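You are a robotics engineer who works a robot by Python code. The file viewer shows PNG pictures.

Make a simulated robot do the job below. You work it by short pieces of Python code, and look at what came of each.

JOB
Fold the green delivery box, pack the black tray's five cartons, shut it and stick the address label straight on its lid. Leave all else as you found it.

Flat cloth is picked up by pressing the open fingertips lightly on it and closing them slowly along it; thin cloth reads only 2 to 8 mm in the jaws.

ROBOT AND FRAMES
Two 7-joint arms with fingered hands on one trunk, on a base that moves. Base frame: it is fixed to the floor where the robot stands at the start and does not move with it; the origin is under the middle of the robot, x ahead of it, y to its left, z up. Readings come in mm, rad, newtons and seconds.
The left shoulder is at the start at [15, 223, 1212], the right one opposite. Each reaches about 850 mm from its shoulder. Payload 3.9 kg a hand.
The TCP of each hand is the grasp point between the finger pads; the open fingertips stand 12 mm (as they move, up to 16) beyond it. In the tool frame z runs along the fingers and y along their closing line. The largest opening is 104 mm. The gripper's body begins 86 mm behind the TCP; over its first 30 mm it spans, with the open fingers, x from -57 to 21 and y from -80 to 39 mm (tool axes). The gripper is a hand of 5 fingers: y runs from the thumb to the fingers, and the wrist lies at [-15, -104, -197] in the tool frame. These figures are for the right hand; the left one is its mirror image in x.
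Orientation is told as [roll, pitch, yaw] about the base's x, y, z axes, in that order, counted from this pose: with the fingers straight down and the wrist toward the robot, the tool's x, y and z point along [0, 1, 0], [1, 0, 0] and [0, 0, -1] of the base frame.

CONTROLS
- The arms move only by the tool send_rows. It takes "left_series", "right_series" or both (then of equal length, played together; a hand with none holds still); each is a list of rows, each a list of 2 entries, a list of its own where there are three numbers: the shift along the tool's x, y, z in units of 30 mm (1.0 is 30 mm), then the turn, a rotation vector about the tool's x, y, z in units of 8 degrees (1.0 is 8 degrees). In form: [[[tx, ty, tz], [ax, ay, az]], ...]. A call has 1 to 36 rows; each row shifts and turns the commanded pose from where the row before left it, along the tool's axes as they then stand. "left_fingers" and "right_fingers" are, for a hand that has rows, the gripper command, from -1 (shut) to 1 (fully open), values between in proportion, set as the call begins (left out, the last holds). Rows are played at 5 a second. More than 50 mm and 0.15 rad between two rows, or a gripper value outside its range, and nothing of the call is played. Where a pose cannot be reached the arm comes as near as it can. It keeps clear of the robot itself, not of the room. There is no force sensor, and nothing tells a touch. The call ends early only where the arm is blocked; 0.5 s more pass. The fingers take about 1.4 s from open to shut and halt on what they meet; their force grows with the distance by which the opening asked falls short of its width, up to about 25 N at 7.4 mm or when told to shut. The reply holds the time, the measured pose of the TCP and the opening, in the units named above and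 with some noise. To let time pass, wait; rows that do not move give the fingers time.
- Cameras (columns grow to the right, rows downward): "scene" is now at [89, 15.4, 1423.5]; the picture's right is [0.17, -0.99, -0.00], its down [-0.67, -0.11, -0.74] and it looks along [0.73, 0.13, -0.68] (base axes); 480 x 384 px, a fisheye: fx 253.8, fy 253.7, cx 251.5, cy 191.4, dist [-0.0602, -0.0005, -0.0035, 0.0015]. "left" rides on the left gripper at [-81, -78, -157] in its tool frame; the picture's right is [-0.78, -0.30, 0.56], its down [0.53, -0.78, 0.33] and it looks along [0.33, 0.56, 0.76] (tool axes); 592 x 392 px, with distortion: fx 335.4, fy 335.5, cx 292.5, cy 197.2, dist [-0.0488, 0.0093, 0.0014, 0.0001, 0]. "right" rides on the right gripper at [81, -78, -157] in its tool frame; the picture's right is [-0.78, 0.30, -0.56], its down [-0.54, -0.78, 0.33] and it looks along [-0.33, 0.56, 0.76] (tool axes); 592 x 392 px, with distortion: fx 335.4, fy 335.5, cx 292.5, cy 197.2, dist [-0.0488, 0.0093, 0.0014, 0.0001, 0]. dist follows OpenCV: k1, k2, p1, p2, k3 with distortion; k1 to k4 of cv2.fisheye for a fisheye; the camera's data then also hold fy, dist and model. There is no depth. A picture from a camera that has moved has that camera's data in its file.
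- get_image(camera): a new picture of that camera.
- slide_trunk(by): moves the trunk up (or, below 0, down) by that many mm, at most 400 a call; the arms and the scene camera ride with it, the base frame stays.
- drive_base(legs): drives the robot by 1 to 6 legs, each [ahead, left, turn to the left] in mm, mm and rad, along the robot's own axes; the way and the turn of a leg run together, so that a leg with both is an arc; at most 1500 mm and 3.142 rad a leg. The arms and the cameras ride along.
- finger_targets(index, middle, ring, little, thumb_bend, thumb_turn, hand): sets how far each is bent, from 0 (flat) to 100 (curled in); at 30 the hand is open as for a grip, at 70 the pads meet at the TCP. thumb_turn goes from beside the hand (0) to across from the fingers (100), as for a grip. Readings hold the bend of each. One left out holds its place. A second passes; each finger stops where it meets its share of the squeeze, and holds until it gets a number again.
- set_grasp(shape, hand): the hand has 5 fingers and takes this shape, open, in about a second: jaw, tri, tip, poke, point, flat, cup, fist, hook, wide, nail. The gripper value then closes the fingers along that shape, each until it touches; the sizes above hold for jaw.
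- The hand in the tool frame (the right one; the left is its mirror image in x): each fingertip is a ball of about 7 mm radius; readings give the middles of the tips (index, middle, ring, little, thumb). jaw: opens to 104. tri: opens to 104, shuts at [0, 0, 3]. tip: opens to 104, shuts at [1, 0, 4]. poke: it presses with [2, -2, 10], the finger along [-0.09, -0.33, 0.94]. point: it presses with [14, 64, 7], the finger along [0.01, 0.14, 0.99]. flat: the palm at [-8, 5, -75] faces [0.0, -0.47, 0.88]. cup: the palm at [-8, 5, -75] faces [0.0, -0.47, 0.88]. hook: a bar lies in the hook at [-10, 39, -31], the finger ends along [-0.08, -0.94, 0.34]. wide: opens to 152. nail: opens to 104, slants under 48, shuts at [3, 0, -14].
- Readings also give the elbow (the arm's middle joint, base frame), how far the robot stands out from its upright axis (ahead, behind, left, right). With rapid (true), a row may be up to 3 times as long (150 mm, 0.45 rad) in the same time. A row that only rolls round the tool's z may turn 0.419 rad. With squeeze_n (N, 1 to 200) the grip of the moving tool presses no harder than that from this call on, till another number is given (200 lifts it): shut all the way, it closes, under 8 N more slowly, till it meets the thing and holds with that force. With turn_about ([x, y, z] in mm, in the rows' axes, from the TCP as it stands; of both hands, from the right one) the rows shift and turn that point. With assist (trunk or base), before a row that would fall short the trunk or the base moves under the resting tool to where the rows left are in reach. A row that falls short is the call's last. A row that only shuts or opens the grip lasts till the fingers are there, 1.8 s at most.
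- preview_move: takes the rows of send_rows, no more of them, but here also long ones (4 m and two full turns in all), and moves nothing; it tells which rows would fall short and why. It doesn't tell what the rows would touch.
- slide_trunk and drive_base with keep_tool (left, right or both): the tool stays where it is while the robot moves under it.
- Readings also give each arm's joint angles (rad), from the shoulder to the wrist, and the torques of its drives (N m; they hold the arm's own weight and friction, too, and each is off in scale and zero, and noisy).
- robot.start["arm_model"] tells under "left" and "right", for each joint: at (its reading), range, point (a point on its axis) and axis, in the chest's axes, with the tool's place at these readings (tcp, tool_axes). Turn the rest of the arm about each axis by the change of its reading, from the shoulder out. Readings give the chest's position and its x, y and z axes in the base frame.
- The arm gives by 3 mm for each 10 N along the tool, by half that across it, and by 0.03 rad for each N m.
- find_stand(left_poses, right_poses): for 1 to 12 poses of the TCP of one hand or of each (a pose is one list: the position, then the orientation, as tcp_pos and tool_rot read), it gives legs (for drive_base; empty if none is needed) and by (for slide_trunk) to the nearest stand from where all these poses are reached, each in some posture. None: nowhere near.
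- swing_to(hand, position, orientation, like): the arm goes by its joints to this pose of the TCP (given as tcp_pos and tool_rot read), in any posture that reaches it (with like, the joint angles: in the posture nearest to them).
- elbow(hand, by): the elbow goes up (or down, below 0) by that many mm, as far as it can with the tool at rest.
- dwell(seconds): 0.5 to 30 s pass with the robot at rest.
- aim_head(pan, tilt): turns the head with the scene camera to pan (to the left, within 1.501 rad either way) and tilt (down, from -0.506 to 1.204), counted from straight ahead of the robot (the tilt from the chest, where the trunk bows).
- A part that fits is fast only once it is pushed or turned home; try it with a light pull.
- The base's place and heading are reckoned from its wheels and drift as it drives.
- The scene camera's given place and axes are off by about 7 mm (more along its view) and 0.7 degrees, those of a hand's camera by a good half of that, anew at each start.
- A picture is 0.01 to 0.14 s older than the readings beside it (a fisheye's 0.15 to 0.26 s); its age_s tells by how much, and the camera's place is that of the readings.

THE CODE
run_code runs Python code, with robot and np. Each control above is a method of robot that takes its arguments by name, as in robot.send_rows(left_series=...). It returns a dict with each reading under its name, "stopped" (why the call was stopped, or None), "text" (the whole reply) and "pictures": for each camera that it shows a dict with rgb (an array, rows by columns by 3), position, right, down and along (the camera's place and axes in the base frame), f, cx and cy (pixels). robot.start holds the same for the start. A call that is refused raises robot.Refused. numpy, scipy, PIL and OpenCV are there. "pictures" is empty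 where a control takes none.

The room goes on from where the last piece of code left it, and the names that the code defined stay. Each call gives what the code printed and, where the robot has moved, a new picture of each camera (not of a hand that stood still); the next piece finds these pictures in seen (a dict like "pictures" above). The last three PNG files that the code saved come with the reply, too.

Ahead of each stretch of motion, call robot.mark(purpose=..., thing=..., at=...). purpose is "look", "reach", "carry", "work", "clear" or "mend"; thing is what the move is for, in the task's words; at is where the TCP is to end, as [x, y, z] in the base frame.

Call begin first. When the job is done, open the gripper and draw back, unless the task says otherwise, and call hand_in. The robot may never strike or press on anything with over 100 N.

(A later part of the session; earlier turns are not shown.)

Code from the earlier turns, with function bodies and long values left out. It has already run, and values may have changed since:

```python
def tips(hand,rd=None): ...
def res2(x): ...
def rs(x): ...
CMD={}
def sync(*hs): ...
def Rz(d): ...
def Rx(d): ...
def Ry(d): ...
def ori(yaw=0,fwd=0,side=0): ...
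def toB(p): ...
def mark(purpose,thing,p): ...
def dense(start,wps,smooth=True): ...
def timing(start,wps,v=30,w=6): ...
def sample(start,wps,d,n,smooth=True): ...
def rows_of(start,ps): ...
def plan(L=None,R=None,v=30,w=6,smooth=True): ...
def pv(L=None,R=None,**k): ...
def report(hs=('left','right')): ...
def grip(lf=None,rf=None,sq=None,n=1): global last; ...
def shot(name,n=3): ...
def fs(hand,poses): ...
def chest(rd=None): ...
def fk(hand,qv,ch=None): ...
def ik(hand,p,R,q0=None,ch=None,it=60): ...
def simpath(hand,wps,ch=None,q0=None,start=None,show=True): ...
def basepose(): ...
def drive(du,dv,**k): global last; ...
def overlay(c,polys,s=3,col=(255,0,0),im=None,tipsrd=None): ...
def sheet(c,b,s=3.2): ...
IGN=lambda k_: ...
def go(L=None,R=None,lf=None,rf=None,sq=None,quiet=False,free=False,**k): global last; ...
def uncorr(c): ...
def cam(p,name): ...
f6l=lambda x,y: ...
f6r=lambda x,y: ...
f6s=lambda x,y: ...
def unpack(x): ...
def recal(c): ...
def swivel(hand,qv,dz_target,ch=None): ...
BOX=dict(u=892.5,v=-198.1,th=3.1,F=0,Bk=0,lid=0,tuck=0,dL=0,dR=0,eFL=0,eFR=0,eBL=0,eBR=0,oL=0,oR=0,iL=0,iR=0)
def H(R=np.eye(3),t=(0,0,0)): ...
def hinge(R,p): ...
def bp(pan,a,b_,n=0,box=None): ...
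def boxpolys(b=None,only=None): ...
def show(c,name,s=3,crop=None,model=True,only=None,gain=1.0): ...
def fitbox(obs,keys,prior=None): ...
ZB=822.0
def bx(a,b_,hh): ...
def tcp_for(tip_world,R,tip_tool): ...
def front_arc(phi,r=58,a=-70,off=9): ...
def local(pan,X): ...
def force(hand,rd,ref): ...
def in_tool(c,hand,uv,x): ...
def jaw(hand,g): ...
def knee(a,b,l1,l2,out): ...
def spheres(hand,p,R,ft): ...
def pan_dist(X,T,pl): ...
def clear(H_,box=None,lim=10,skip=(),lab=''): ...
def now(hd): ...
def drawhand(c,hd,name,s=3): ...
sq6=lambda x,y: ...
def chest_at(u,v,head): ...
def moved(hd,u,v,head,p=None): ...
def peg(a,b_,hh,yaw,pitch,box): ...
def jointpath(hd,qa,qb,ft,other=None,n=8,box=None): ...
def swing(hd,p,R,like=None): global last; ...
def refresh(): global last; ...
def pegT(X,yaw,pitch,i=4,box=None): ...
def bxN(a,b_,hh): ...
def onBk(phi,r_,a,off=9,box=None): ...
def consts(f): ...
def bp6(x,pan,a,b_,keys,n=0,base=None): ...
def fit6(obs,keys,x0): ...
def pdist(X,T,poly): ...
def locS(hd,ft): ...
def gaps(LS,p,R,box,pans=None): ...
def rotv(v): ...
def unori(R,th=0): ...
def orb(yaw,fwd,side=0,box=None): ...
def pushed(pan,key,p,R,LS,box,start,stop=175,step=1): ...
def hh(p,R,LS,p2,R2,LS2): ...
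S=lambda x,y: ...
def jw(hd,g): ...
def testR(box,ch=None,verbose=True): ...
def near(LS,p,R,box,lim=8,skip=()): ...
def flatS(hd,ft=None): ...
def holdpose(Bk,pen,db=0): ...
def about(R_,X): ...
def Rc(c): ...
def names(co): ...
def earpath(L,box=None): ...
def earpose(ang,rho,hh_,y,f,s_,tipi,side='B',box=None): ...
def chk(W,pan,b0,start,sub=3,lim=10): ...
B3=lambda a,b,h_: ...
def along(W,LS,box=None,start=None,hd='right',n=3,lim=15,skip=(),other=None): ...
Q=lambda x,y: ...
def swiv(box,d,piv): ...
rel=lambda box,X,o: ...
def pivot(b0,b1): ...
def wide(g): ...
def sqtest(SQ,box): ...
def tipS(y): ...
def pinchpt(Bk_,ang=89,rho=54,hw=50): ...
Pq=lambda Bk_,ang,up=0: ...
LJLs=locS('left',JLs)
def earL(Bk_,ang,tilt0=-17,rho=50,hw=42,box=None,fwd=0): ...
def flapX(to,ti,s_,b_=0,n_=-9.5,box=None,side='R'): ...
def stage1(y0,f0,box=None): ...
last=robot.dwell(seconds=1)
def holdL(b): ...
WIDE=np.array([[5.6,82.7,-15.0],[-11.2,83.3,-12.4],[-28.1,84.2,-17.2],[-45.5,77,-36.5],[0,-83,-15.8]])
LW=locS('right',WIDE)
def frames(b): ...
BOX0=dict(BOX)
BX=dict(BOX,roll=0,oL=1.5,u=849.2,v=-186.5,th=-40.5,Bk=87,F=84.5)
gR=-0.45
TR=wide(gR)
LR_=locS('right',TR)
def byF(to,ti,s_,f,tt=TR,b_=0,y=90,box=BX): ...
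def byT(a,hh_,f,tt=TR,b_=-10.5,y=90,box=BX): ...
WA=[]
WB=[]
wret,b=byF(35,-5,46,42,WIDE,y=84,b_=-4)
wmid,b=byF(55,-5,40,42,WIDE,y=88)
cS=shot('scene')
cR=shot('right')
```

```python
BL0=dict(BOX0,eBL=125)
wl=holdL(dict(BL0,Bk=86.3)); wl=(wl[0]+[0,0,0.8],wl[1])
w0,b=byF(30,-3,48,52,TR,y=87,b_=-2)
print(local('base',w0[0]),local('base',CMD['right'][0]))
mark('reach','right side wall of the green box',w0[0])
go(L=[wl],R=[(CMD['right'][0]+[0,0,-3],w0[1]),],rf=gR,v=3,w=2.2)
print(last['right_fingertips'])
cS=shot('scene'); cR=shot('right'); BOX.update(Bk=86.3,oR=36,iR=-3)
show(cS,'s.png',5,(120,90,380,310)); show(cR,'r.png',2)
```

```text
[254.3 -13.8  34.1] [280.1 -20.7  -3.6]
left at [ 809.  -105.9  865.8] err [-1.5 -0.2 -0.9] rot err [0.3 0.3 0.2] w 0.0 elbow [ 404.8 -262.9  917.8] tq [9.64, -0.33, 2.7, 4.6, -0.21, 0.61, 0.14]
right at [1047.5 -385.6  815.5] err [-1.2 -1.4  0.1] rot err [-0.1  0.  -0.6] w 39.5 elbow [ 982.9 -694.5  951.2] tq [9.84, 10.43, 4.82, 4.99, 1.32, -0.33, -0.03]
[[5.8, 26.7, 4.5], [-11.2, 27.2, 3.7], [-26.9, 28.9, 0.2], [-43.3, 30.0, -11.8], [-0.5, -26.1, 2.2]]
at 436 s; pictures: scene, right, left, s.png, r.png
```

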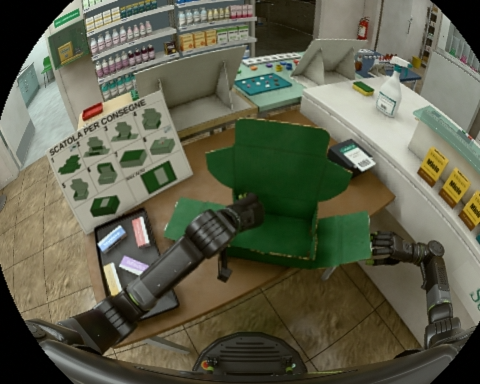

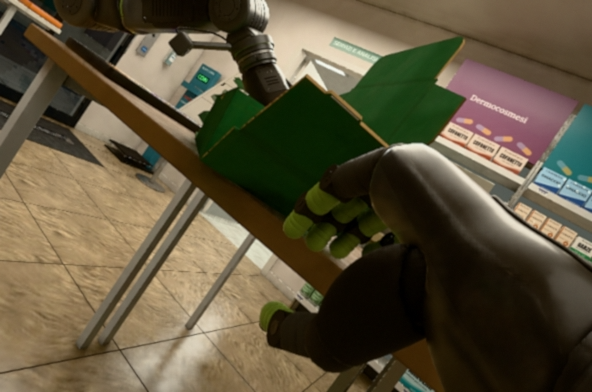

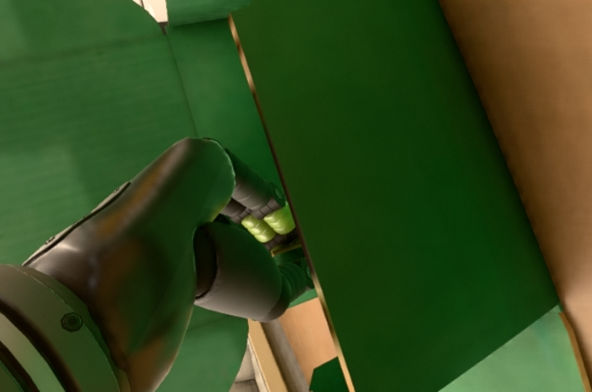

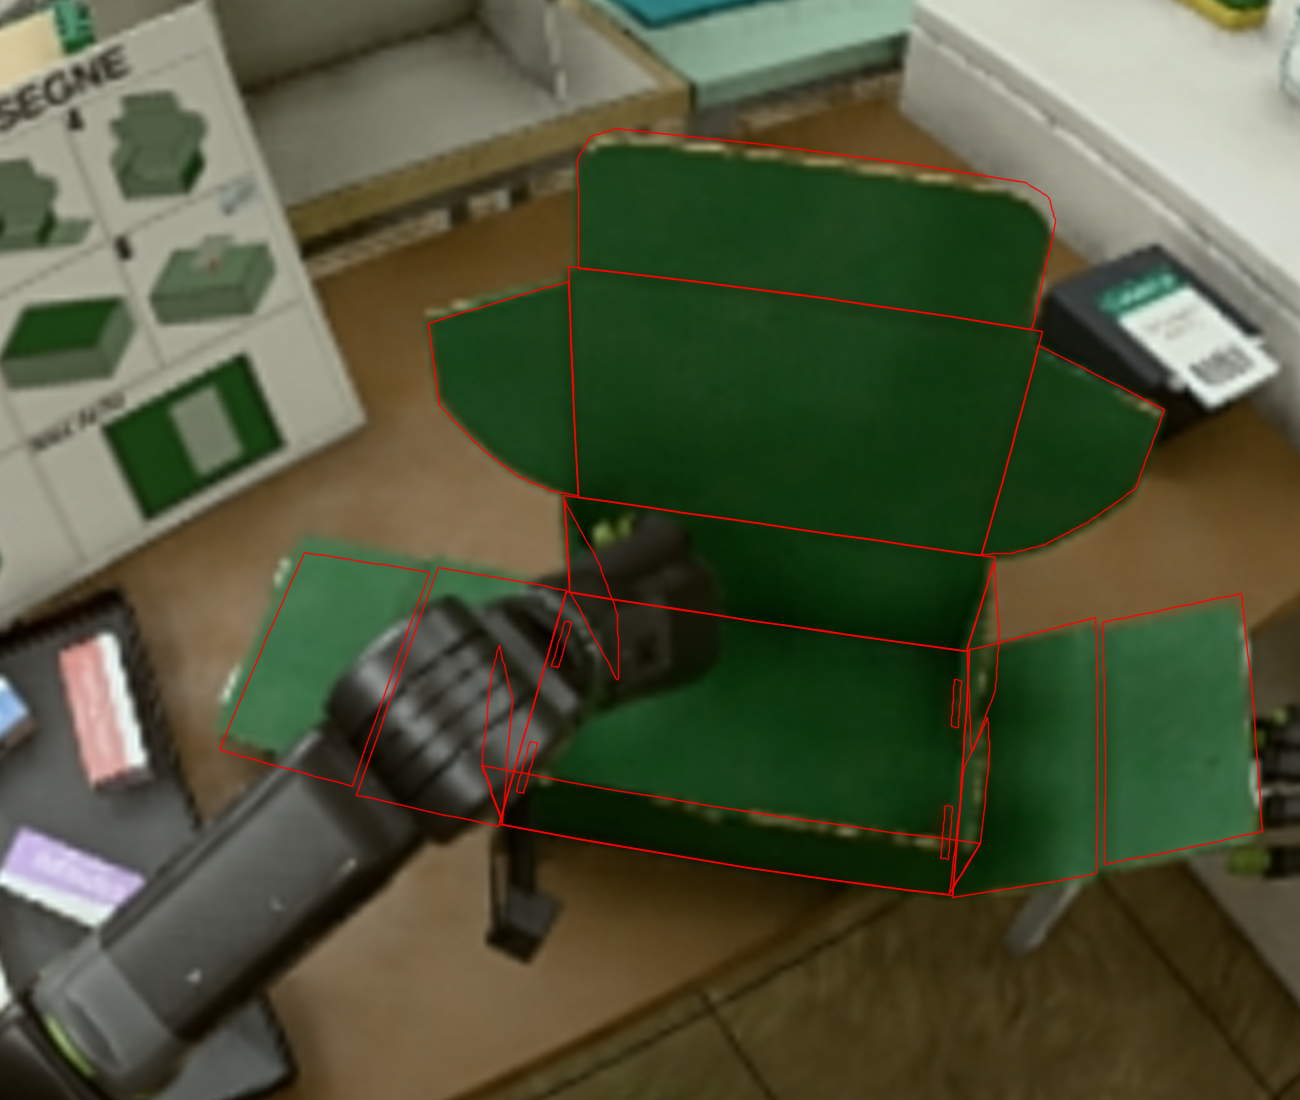

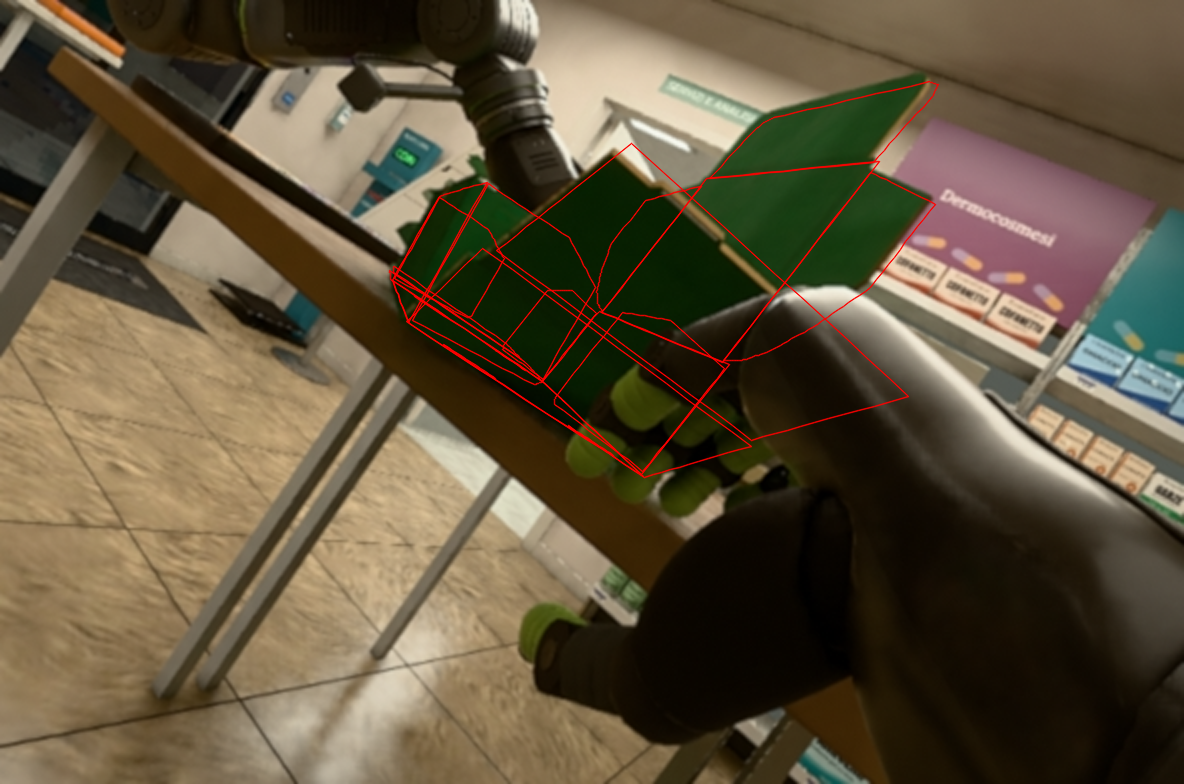

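```python
TR=np.array(last['right_fingertips']); LR_=locS('right',TR)
BX.update(u=849.6,v=-186.3,th=-40.3)
WA=[]
for to,ti,s_,f,y in((32,-2,46,56,88),(46,0,44,59,90),(60,3,42,58,90),(76,12,40,56,90)):
    w_,b=byF(to,ti,s_,f,TR,y=y); WA.append(w_); print(to,ti,near(LR_,*w_,b,30),(np.linalg.inv(frames(BX)['base'])@np.r_[w_[0]+w_[1]@TR[4],1])[:3].round())
mark('work','right side wall of the green box',WA[-1][0])
go(R=WA,v=16); report(['left'])
BOX.update(BX); BOX.update(oR=77,iR=10,oL=4)
cS=shot('scene'); cR=shot('right')
show(cS,'s.png',5,(120,90,380,310)); show(cR,'r.png',2)
```

```text
32 -2 {'iR': (-8.4, 'Rd')} [261. -12.  15.]
46 0 {'iR': (-6.2, 'Md')} [239. -11.  39.]
60 3 {'iR': (1.7, 'Mtip')} [214. -11.  59.]
76 12 {'iR': (1.3, 'Itip')} [178. -11.  75.]
right at [ 967.6 -304.   921.2] err [-0.5 -2.6  0.8] rot err [ 0.2  0.3 -0.3] w 41.8 elbow [ 967.9 -680.6  937.7] tq [10.61, 6.72, 5.65, 5.33, 1.59, 0.05, -0.06]
left at [ 808.9 -106.   865.9] err [-1.7 -0.3 -0.8] rot err [0.4 0.3 0.3] w 0.0 elbow [ 404.8 -262.9  917.8] tq [9.46, -0.35, 2.31, 4.46, 0.0, 0.6, 0.17]
at 439 s; pictures: scene, right, s.png, r.png
```

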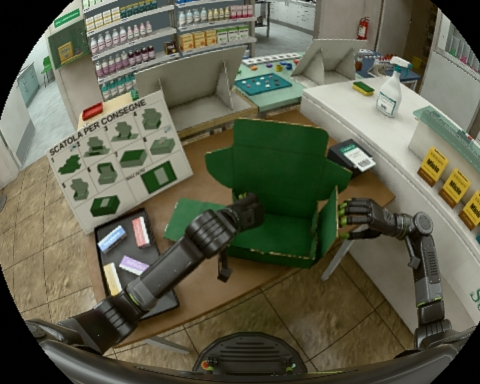

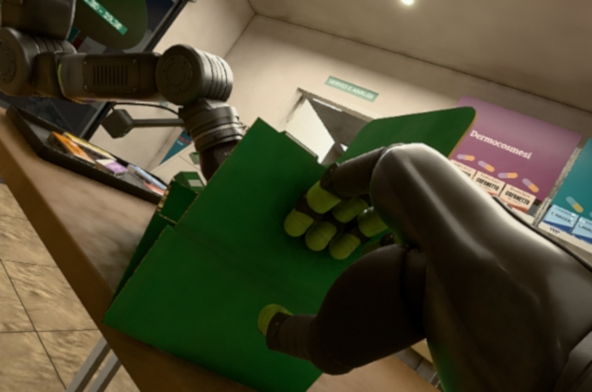

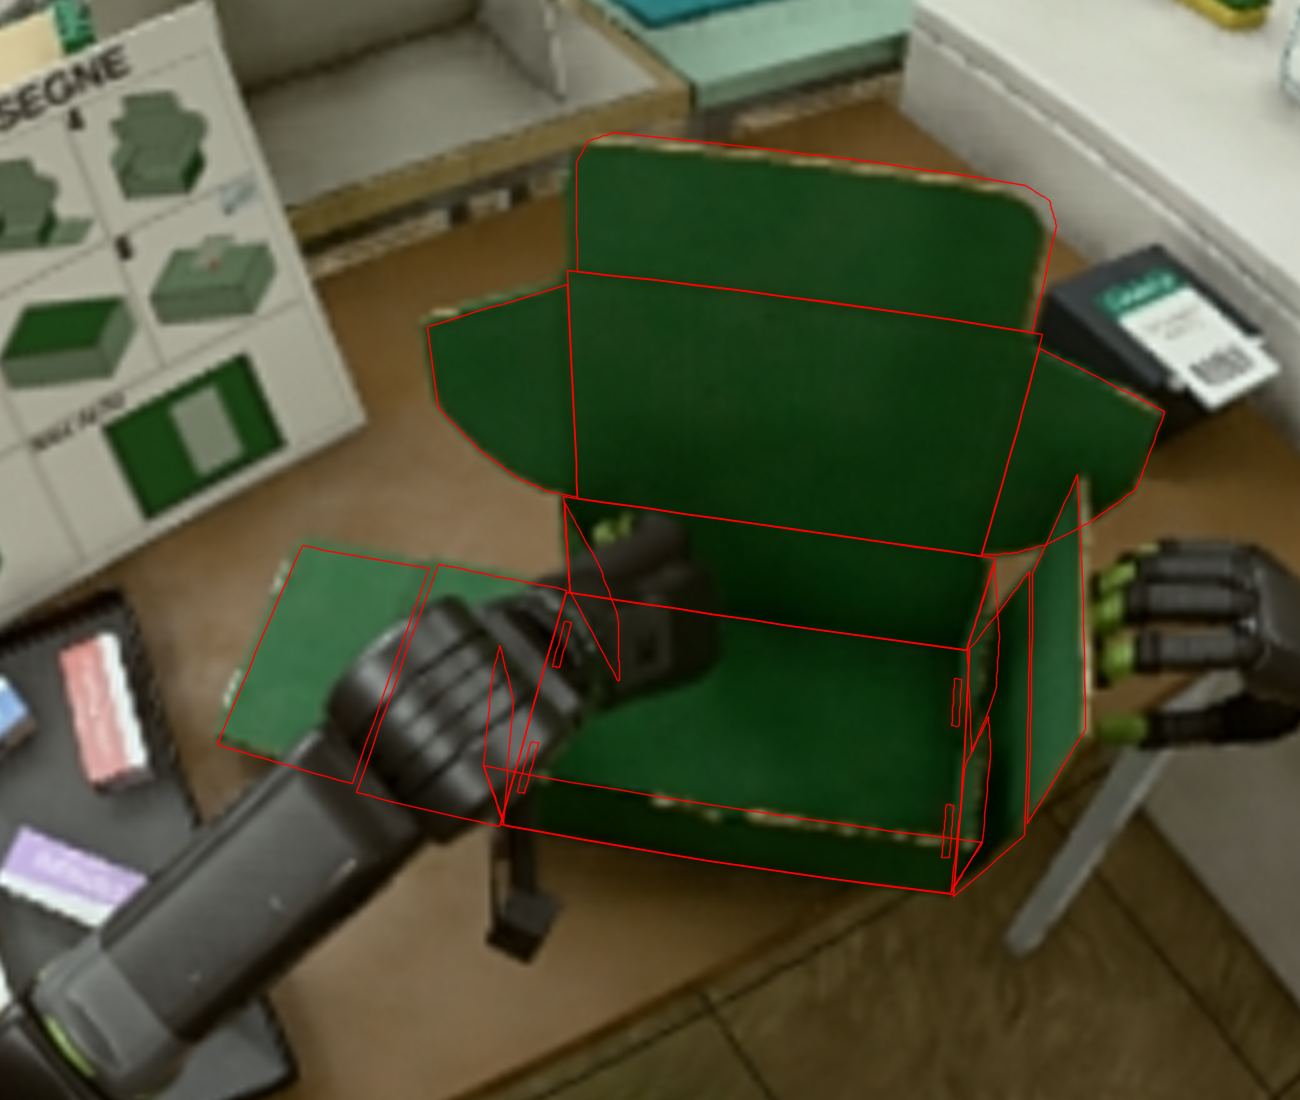

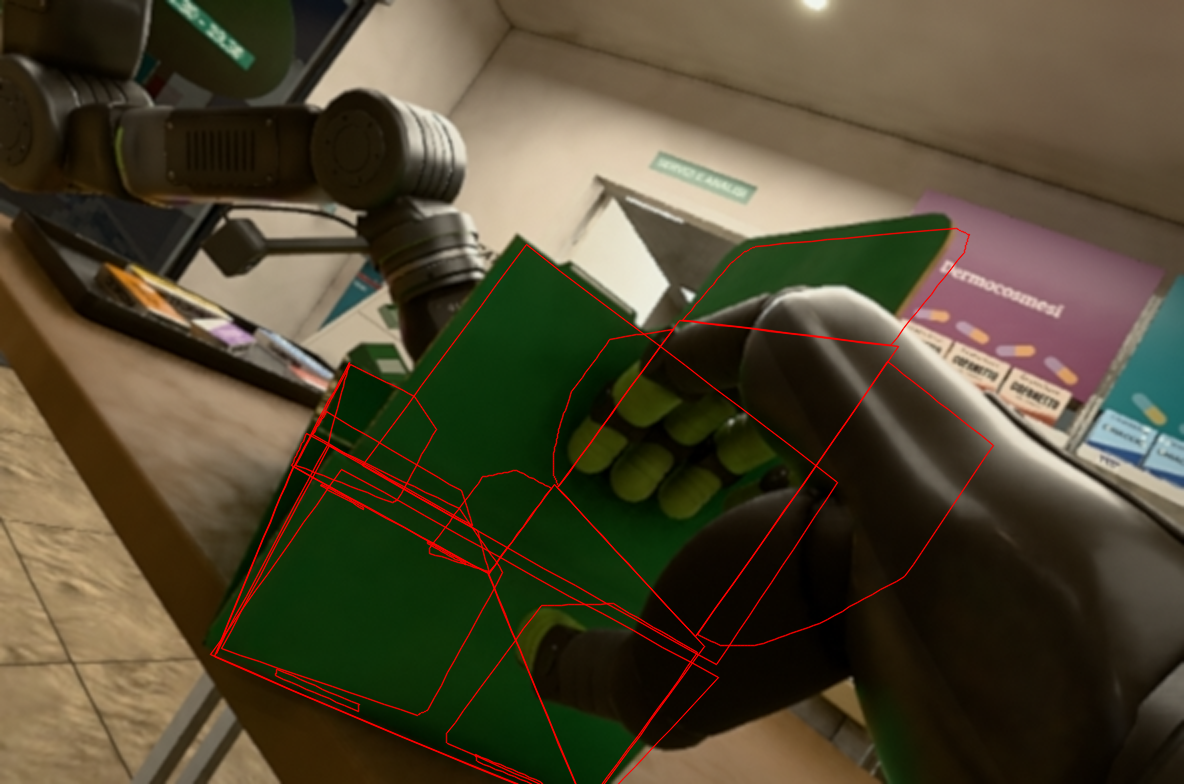

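```python
TR=np.array(last['right_fingertips']); LR_=locS('right',TR); print(TR)
WB=[byF(86,22,40,55,TR)[0],byF(88,38,38,54,TR)[0],byT(128.5,66,48,TR),byT(128,66,32,TR)]
for w_ in WB:
    b=dict(BX,oR=88); print(pushed('iR','iR',*w_,LR_,b,0,180),local('base',w_[0]+w_[1]@TR[4]).round())
wl=holdL(dict(BL0,Bk=89)); 
mark('work','right side wall of the green box',WB[-1][0])
go(R=WB,L=[CMD['left'],CMD['left'],wl,wl],v=12,w=4)
BOX.update(oR=88,iR=80,Bk=89.5)
cS=shot('scene'); cR=shot('right'); cL=shot('left')
show(cS,'s.png',5,(120,90,380,310)); show(cR,'r.png',2); show(cL,'l.png',2)
```

```text
[[  6.   28.4   4.1]
 [-11.2  27.2   3.7]
 [-26.9  28.9   0.2]
 [-43.3  30.  -11.8]
 [  0.  -29.6   2.8]]
(16, 'Itip', [239, -17, -8]) [151. -11.  76.]
(37, 'Itip', [238, -17, -8]) [137. -11.  72.]
(60, 'Itip', [236, -16, -8]) [128. -10.  66.]
(81, 'Mtip', [237, 1, -7]) [128. -11.  66.]
left at [ 809.  -106.   864.3] err [-0.3  1.2  0.3] rot err [0.3 0.3 0.2] w 0.0 elbow [ 397.5 -267.4  910.8] tq [8.21, -0.02, 1.94, 4.22, 0.19, 0.58, 0.17]
right at [ 921.1 -263.8  906.4] err [-1.3 -2.   0.3] rot err [ 0.4  0.4 -0.2] w 42.4 elbow [1000.4 -662.2  961.3] tq [11.4, 6.32, 5.23, 4.71, 0.55, 0.23, 0.04]
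at 442 s; pictures: scene, right, s.png, r.png, l.png
```

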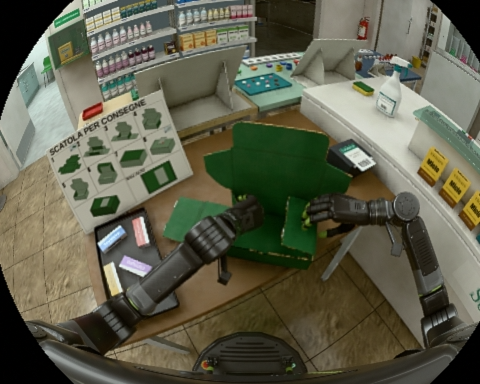

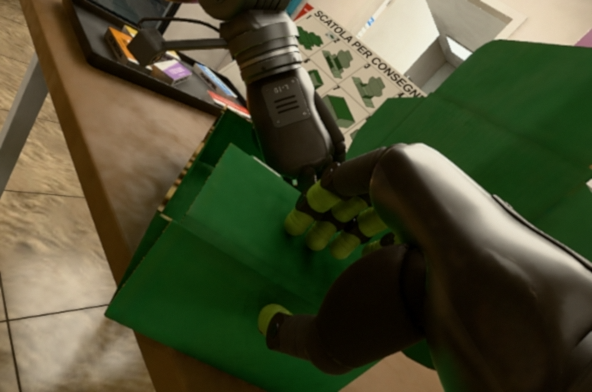

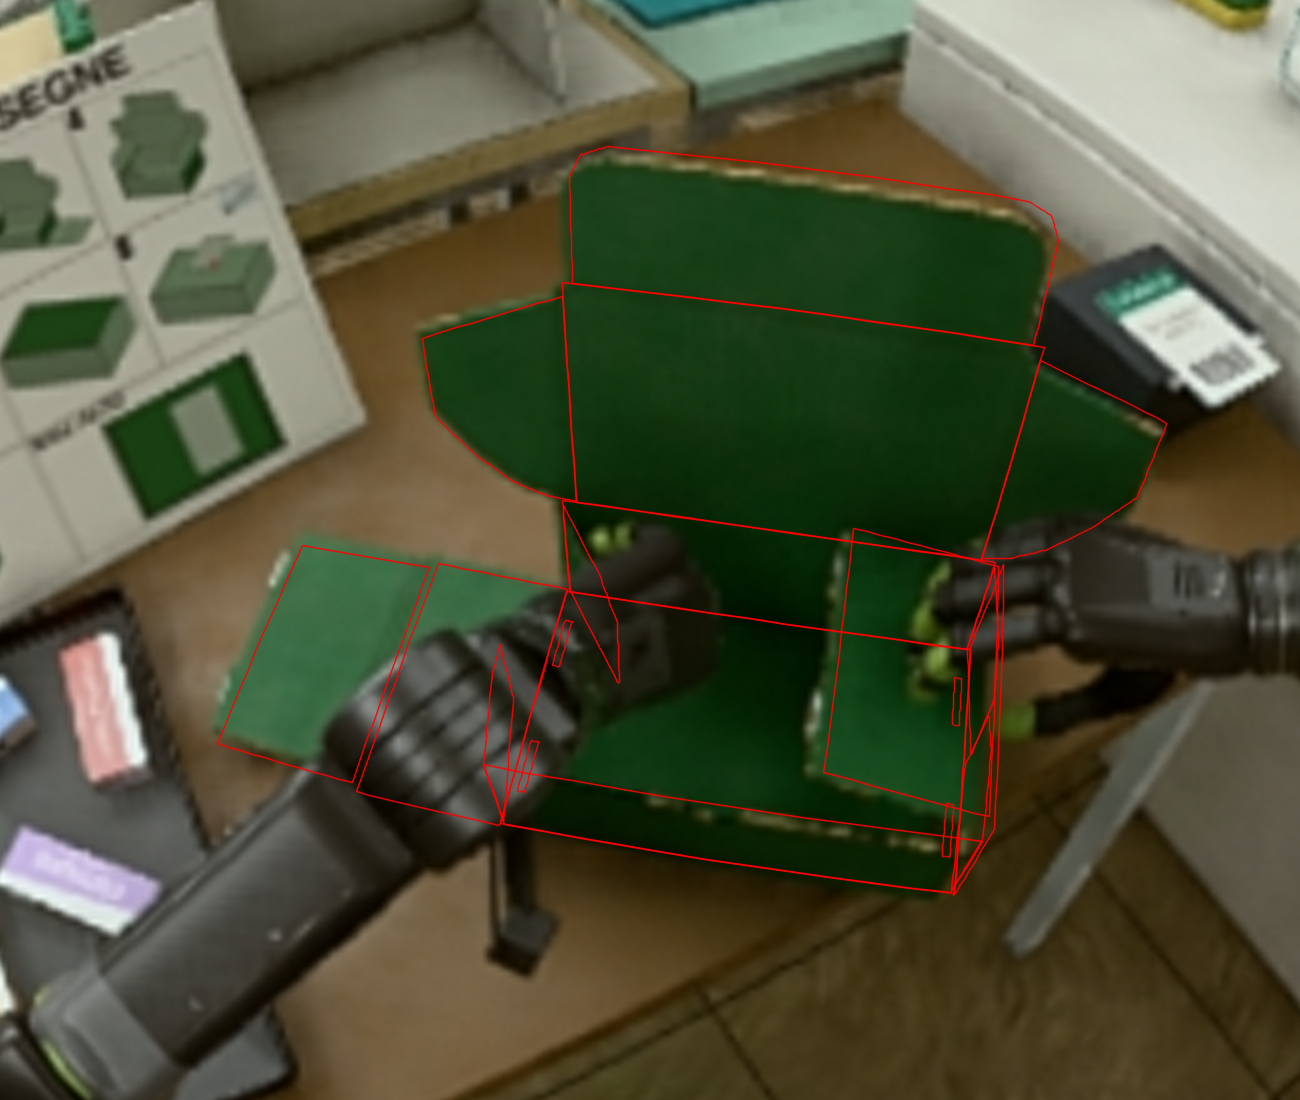

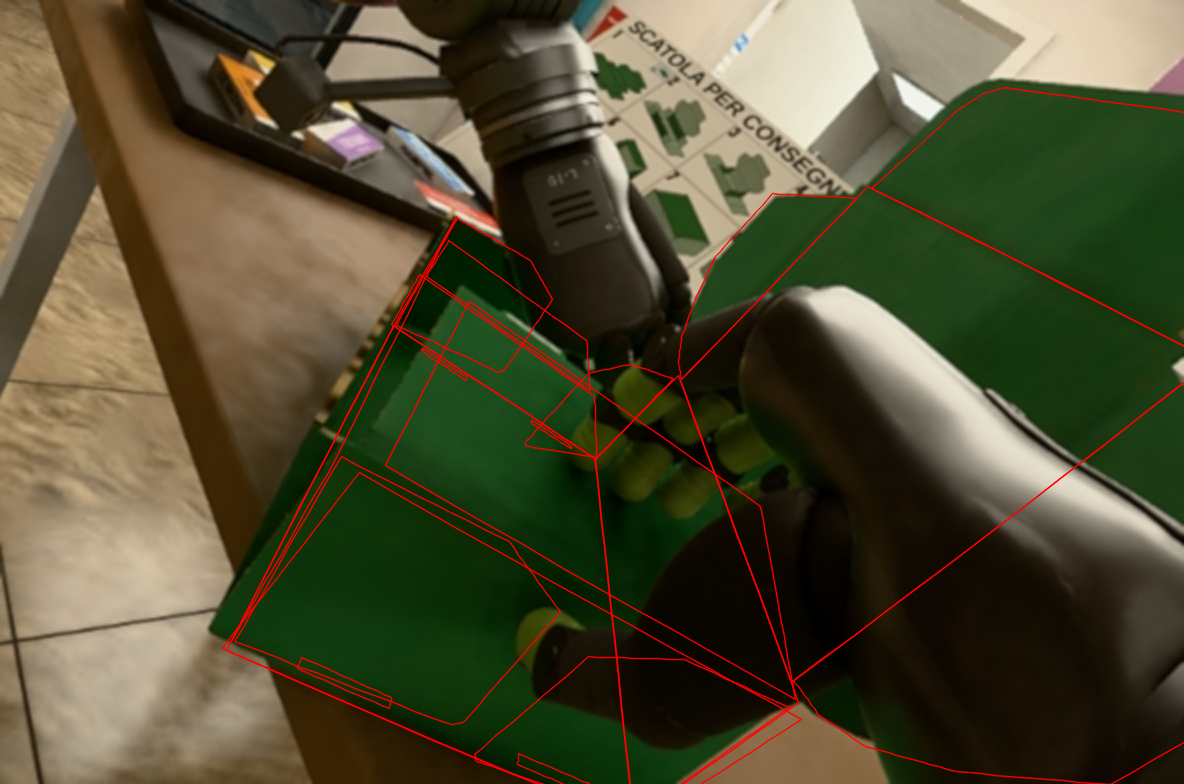

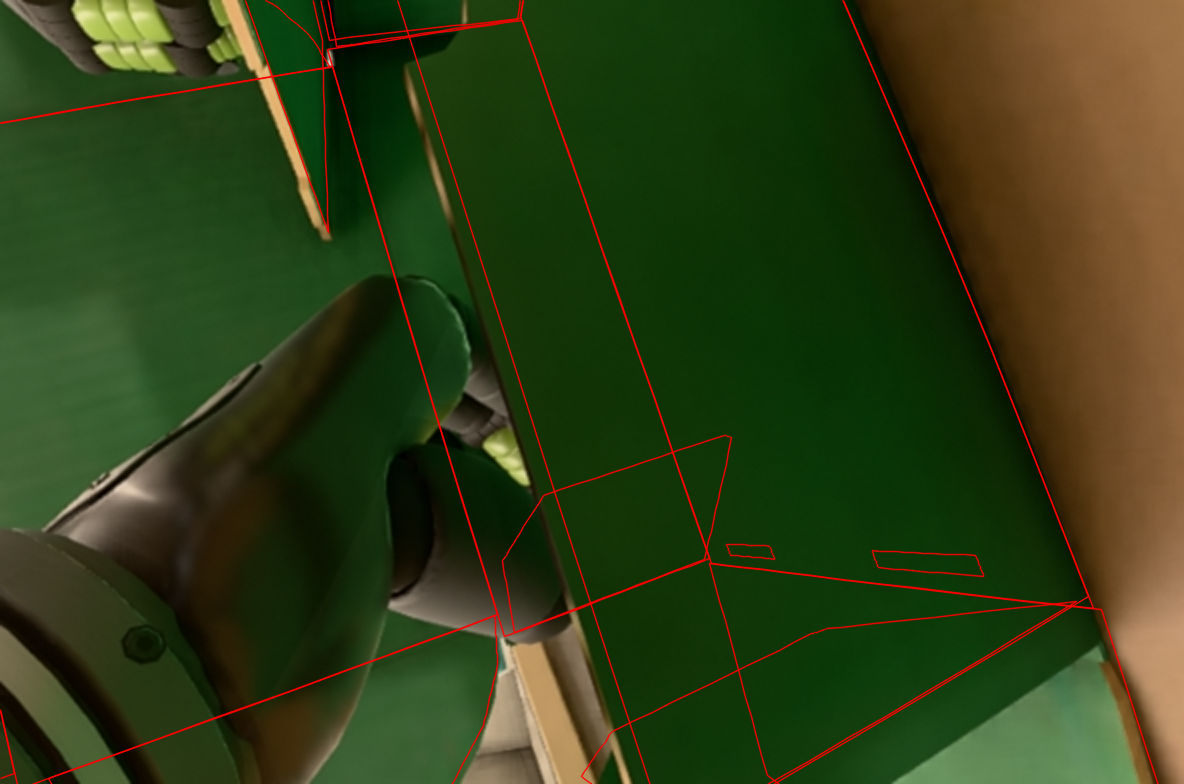

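```python
show(cR,'r.png',5,(90,130,330,340),model=False,gain=2.2); show(cL,'l.png',6,(90,0,290,140),model=False,gain=2.2); show(cS,'s.png',12,(270,185,340,280),model=False,gain=1.8)
```

```text
at 442 s; pictures: r.png, l.png, s.png
```

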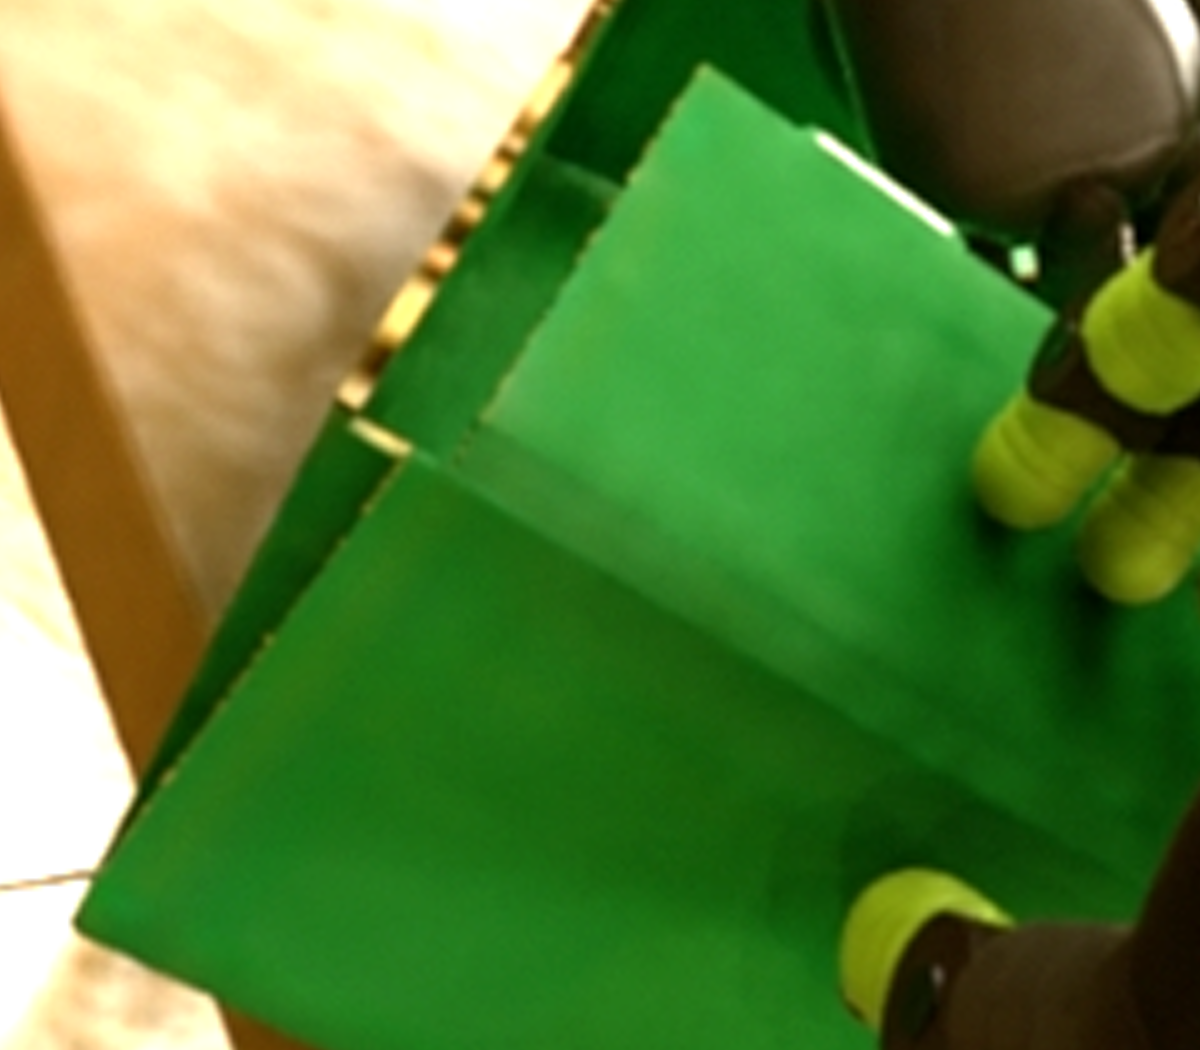

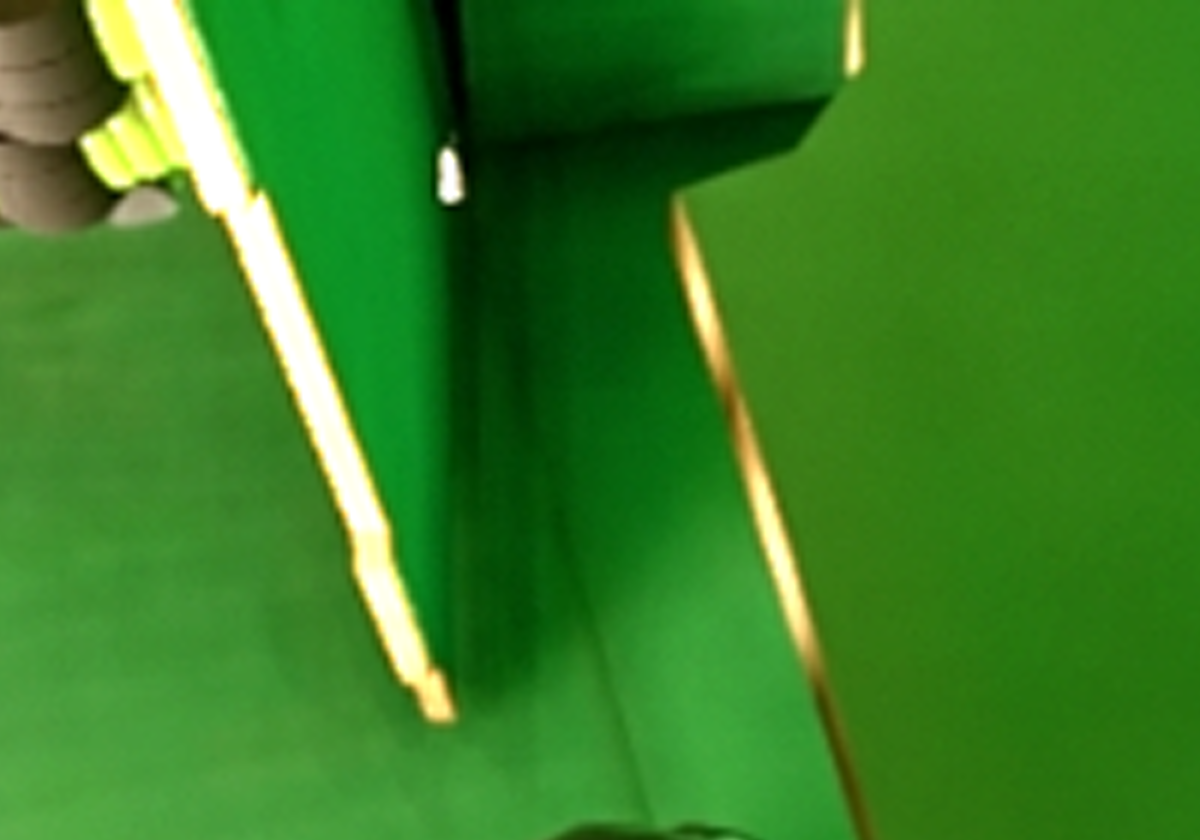

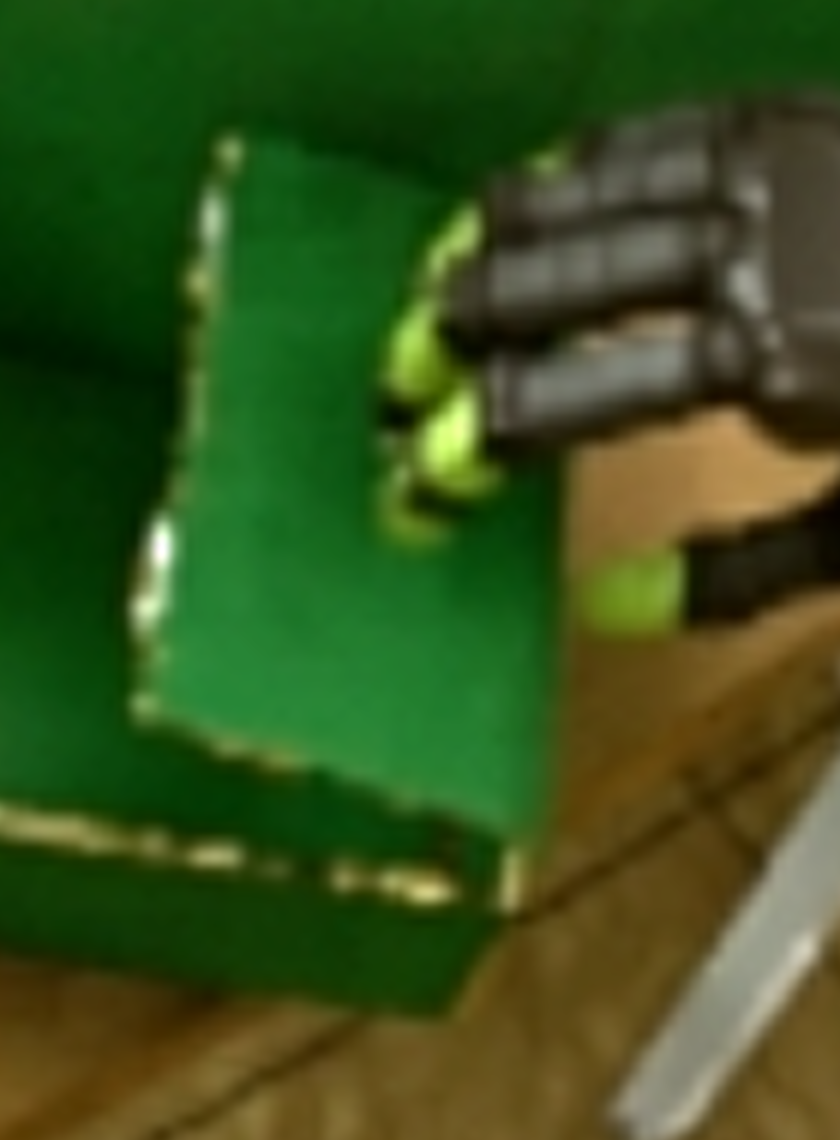

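```python
BOX.update(F=85,eFR=90,eBR=90,Bk=90)
fitbox([(cR,'oR',116.5,-77.4,(104.6,314)),(cR,'oR',194,-77.4,(172,220)),(cR,'iR',279,-70.5,(230.6,142)),(cS,'iR',279,-70.5,(281.6,243.5)),(cS,'iR',279,70.5,(288.7,196.8)),(cS,'base',116.5,-76,(307,269.5)),(cL,'iR',279,70.5,(163,118)),(cL,'base',-116.5,-76,Q(1098,615)),
(cS,'dR',174,270.4,S(1164,432)),(cS,'dL',-174,270.4,S(416,330)),(cR,'F',114.5,-152,(158,210))],['u','v','th','oR','iR','Bk','F'])
print([local('oR',t).round(1) for t in tips('right')][4],[local('iR',t).round(1) for t in tips('right')][:4],local('base',tips('right')[4]))
show(cR,'r.png',2)
```

```text
{'u': 847.4, 'v': -188.2, 'th': -41.9, 'oR': 91.2, 'iR': 76.4, 'Bk': 89.1, 'F': 83.1} res [-2.2  1.3 -0.1  1.1  0.7  0.3 -0.9  1.3  0.  -0.9  2.2  0.7  0.1  0.7 -0.5  4.3  1.4  0.2  2.1  0.7 -2.3  4.9]
[182.4  -6.5 -13.6] [array([232.8, -13.7,  -8.7]), array([232. ,   3.5,  -8.6]), array([232.7,  19.2, -12.4]), array([230. ,  35.7, -24. ])] [128.8  -6.5  66.1]
at 442 s; pictures: r.png
```

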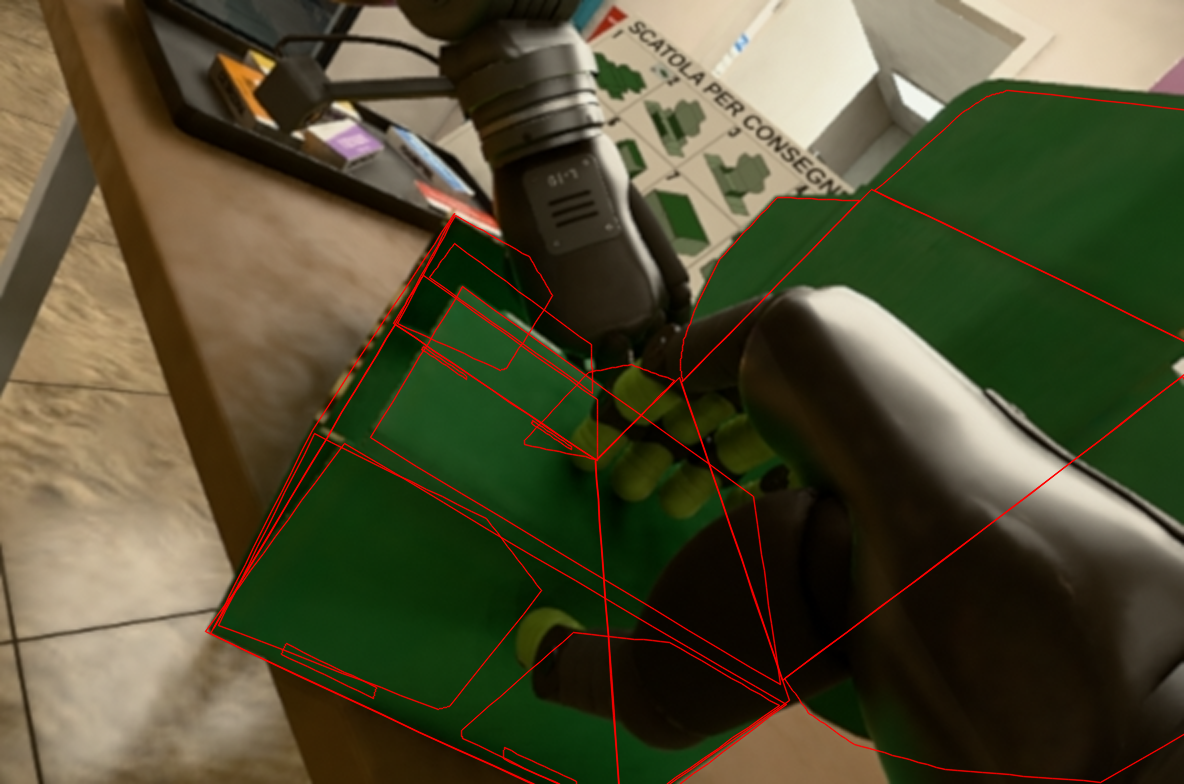

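```python
BX=dict(BOX)
WB=[byT(125.3,66,15,TR,b_=-8,box=BX),byT(125,66,-3,TR,b_=-8,box=BX),byT(125.5,67,-22,TR,b_=-8,box=BX)]
for w_ in WB:
    b=dict(BX); r_=pushed('iR','iR',*w_,LR_,b,0,175); b['iR']=r_[0]; print(r_,near(LR_,*w_,b,14),hh(*w_,LR_,*CMD['left'],LJLs))
mark('work','right side wall of the green box',WB[-1][0])
go(R=WB,v=10,w=4.5); report(['left'])
BOX.update(iR=r_[0])
cS=shot('scene'); cR=shot('right'); cL=shot('left')
show(cS,'s.png',8,(220,165,360,285),model=False,gain=1.5); show(cR,'r.png',2,model=False,gain=1.5); show(cL,'l.png',2,model=False,gain=1.5); print(last['right_fingertips'],last['right_joint angles'])
```

```text
(100, 'Mtip', [238, 3, -8]) {'eBR': (9.1, 'Ttip'), 'eFR': (3.0, 'Ttip'), 'oR': (1.8, 'Ttip'), 'iR': (0.4, 'Mtip')} (72, 'Md', 'palm')
(121, 'Mtip', [242, 3, -8]) {'eBR': (8.9, 'Ttip'), 'eFR': (2.7, 'Ttip'), 'oR': (1.5, 'Ttip'), 'iR': (0.5, 'Mtip')} (53, 'Mp', 'Mp')
(140, 'Mtip', [247, 3, -7]) {'eBR': (9.5, 'Ttip'), 'eFR': (3.3, 'Ttip'), 'oR': (0.2, 'Td'), 'iR': (0.1, 'Mtip')} (45, 'Mp', 'palm')
right at [ 913.5 -258.6  880.6] err [-0.8  0.3  0.1] rot err [0.3 0.3 0.1] w 42.4 elbow [1034.8 -538.  1005.2] tq [16.98, 2.38, 6.91, 3.2, -0.26, -0.03, -0.1]
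left at [ 806.7 -106.6  864.7] err [-2.5  0.7  0.7] rot err [0.  0.  0.2] w 0.0 elbow [ 394.2 -268.5  913. ] tq [8.19, 0.58, 1.99, 3.83, 0.08, 0.49, 0.13]
[[6.0, 28.4, 4.1], [-12.1, 28.0, 5.5], [-26.9, 28.9, 0.2], [-43.3, 30.0, -11.8], [0.0, -29.6, 2.8]] [0.747, 0.564, -0.791, 1.862, 1.058, -1.695, -0.435]
at 445 s; pictures: scene, right, s.png, r.png, l.png
```

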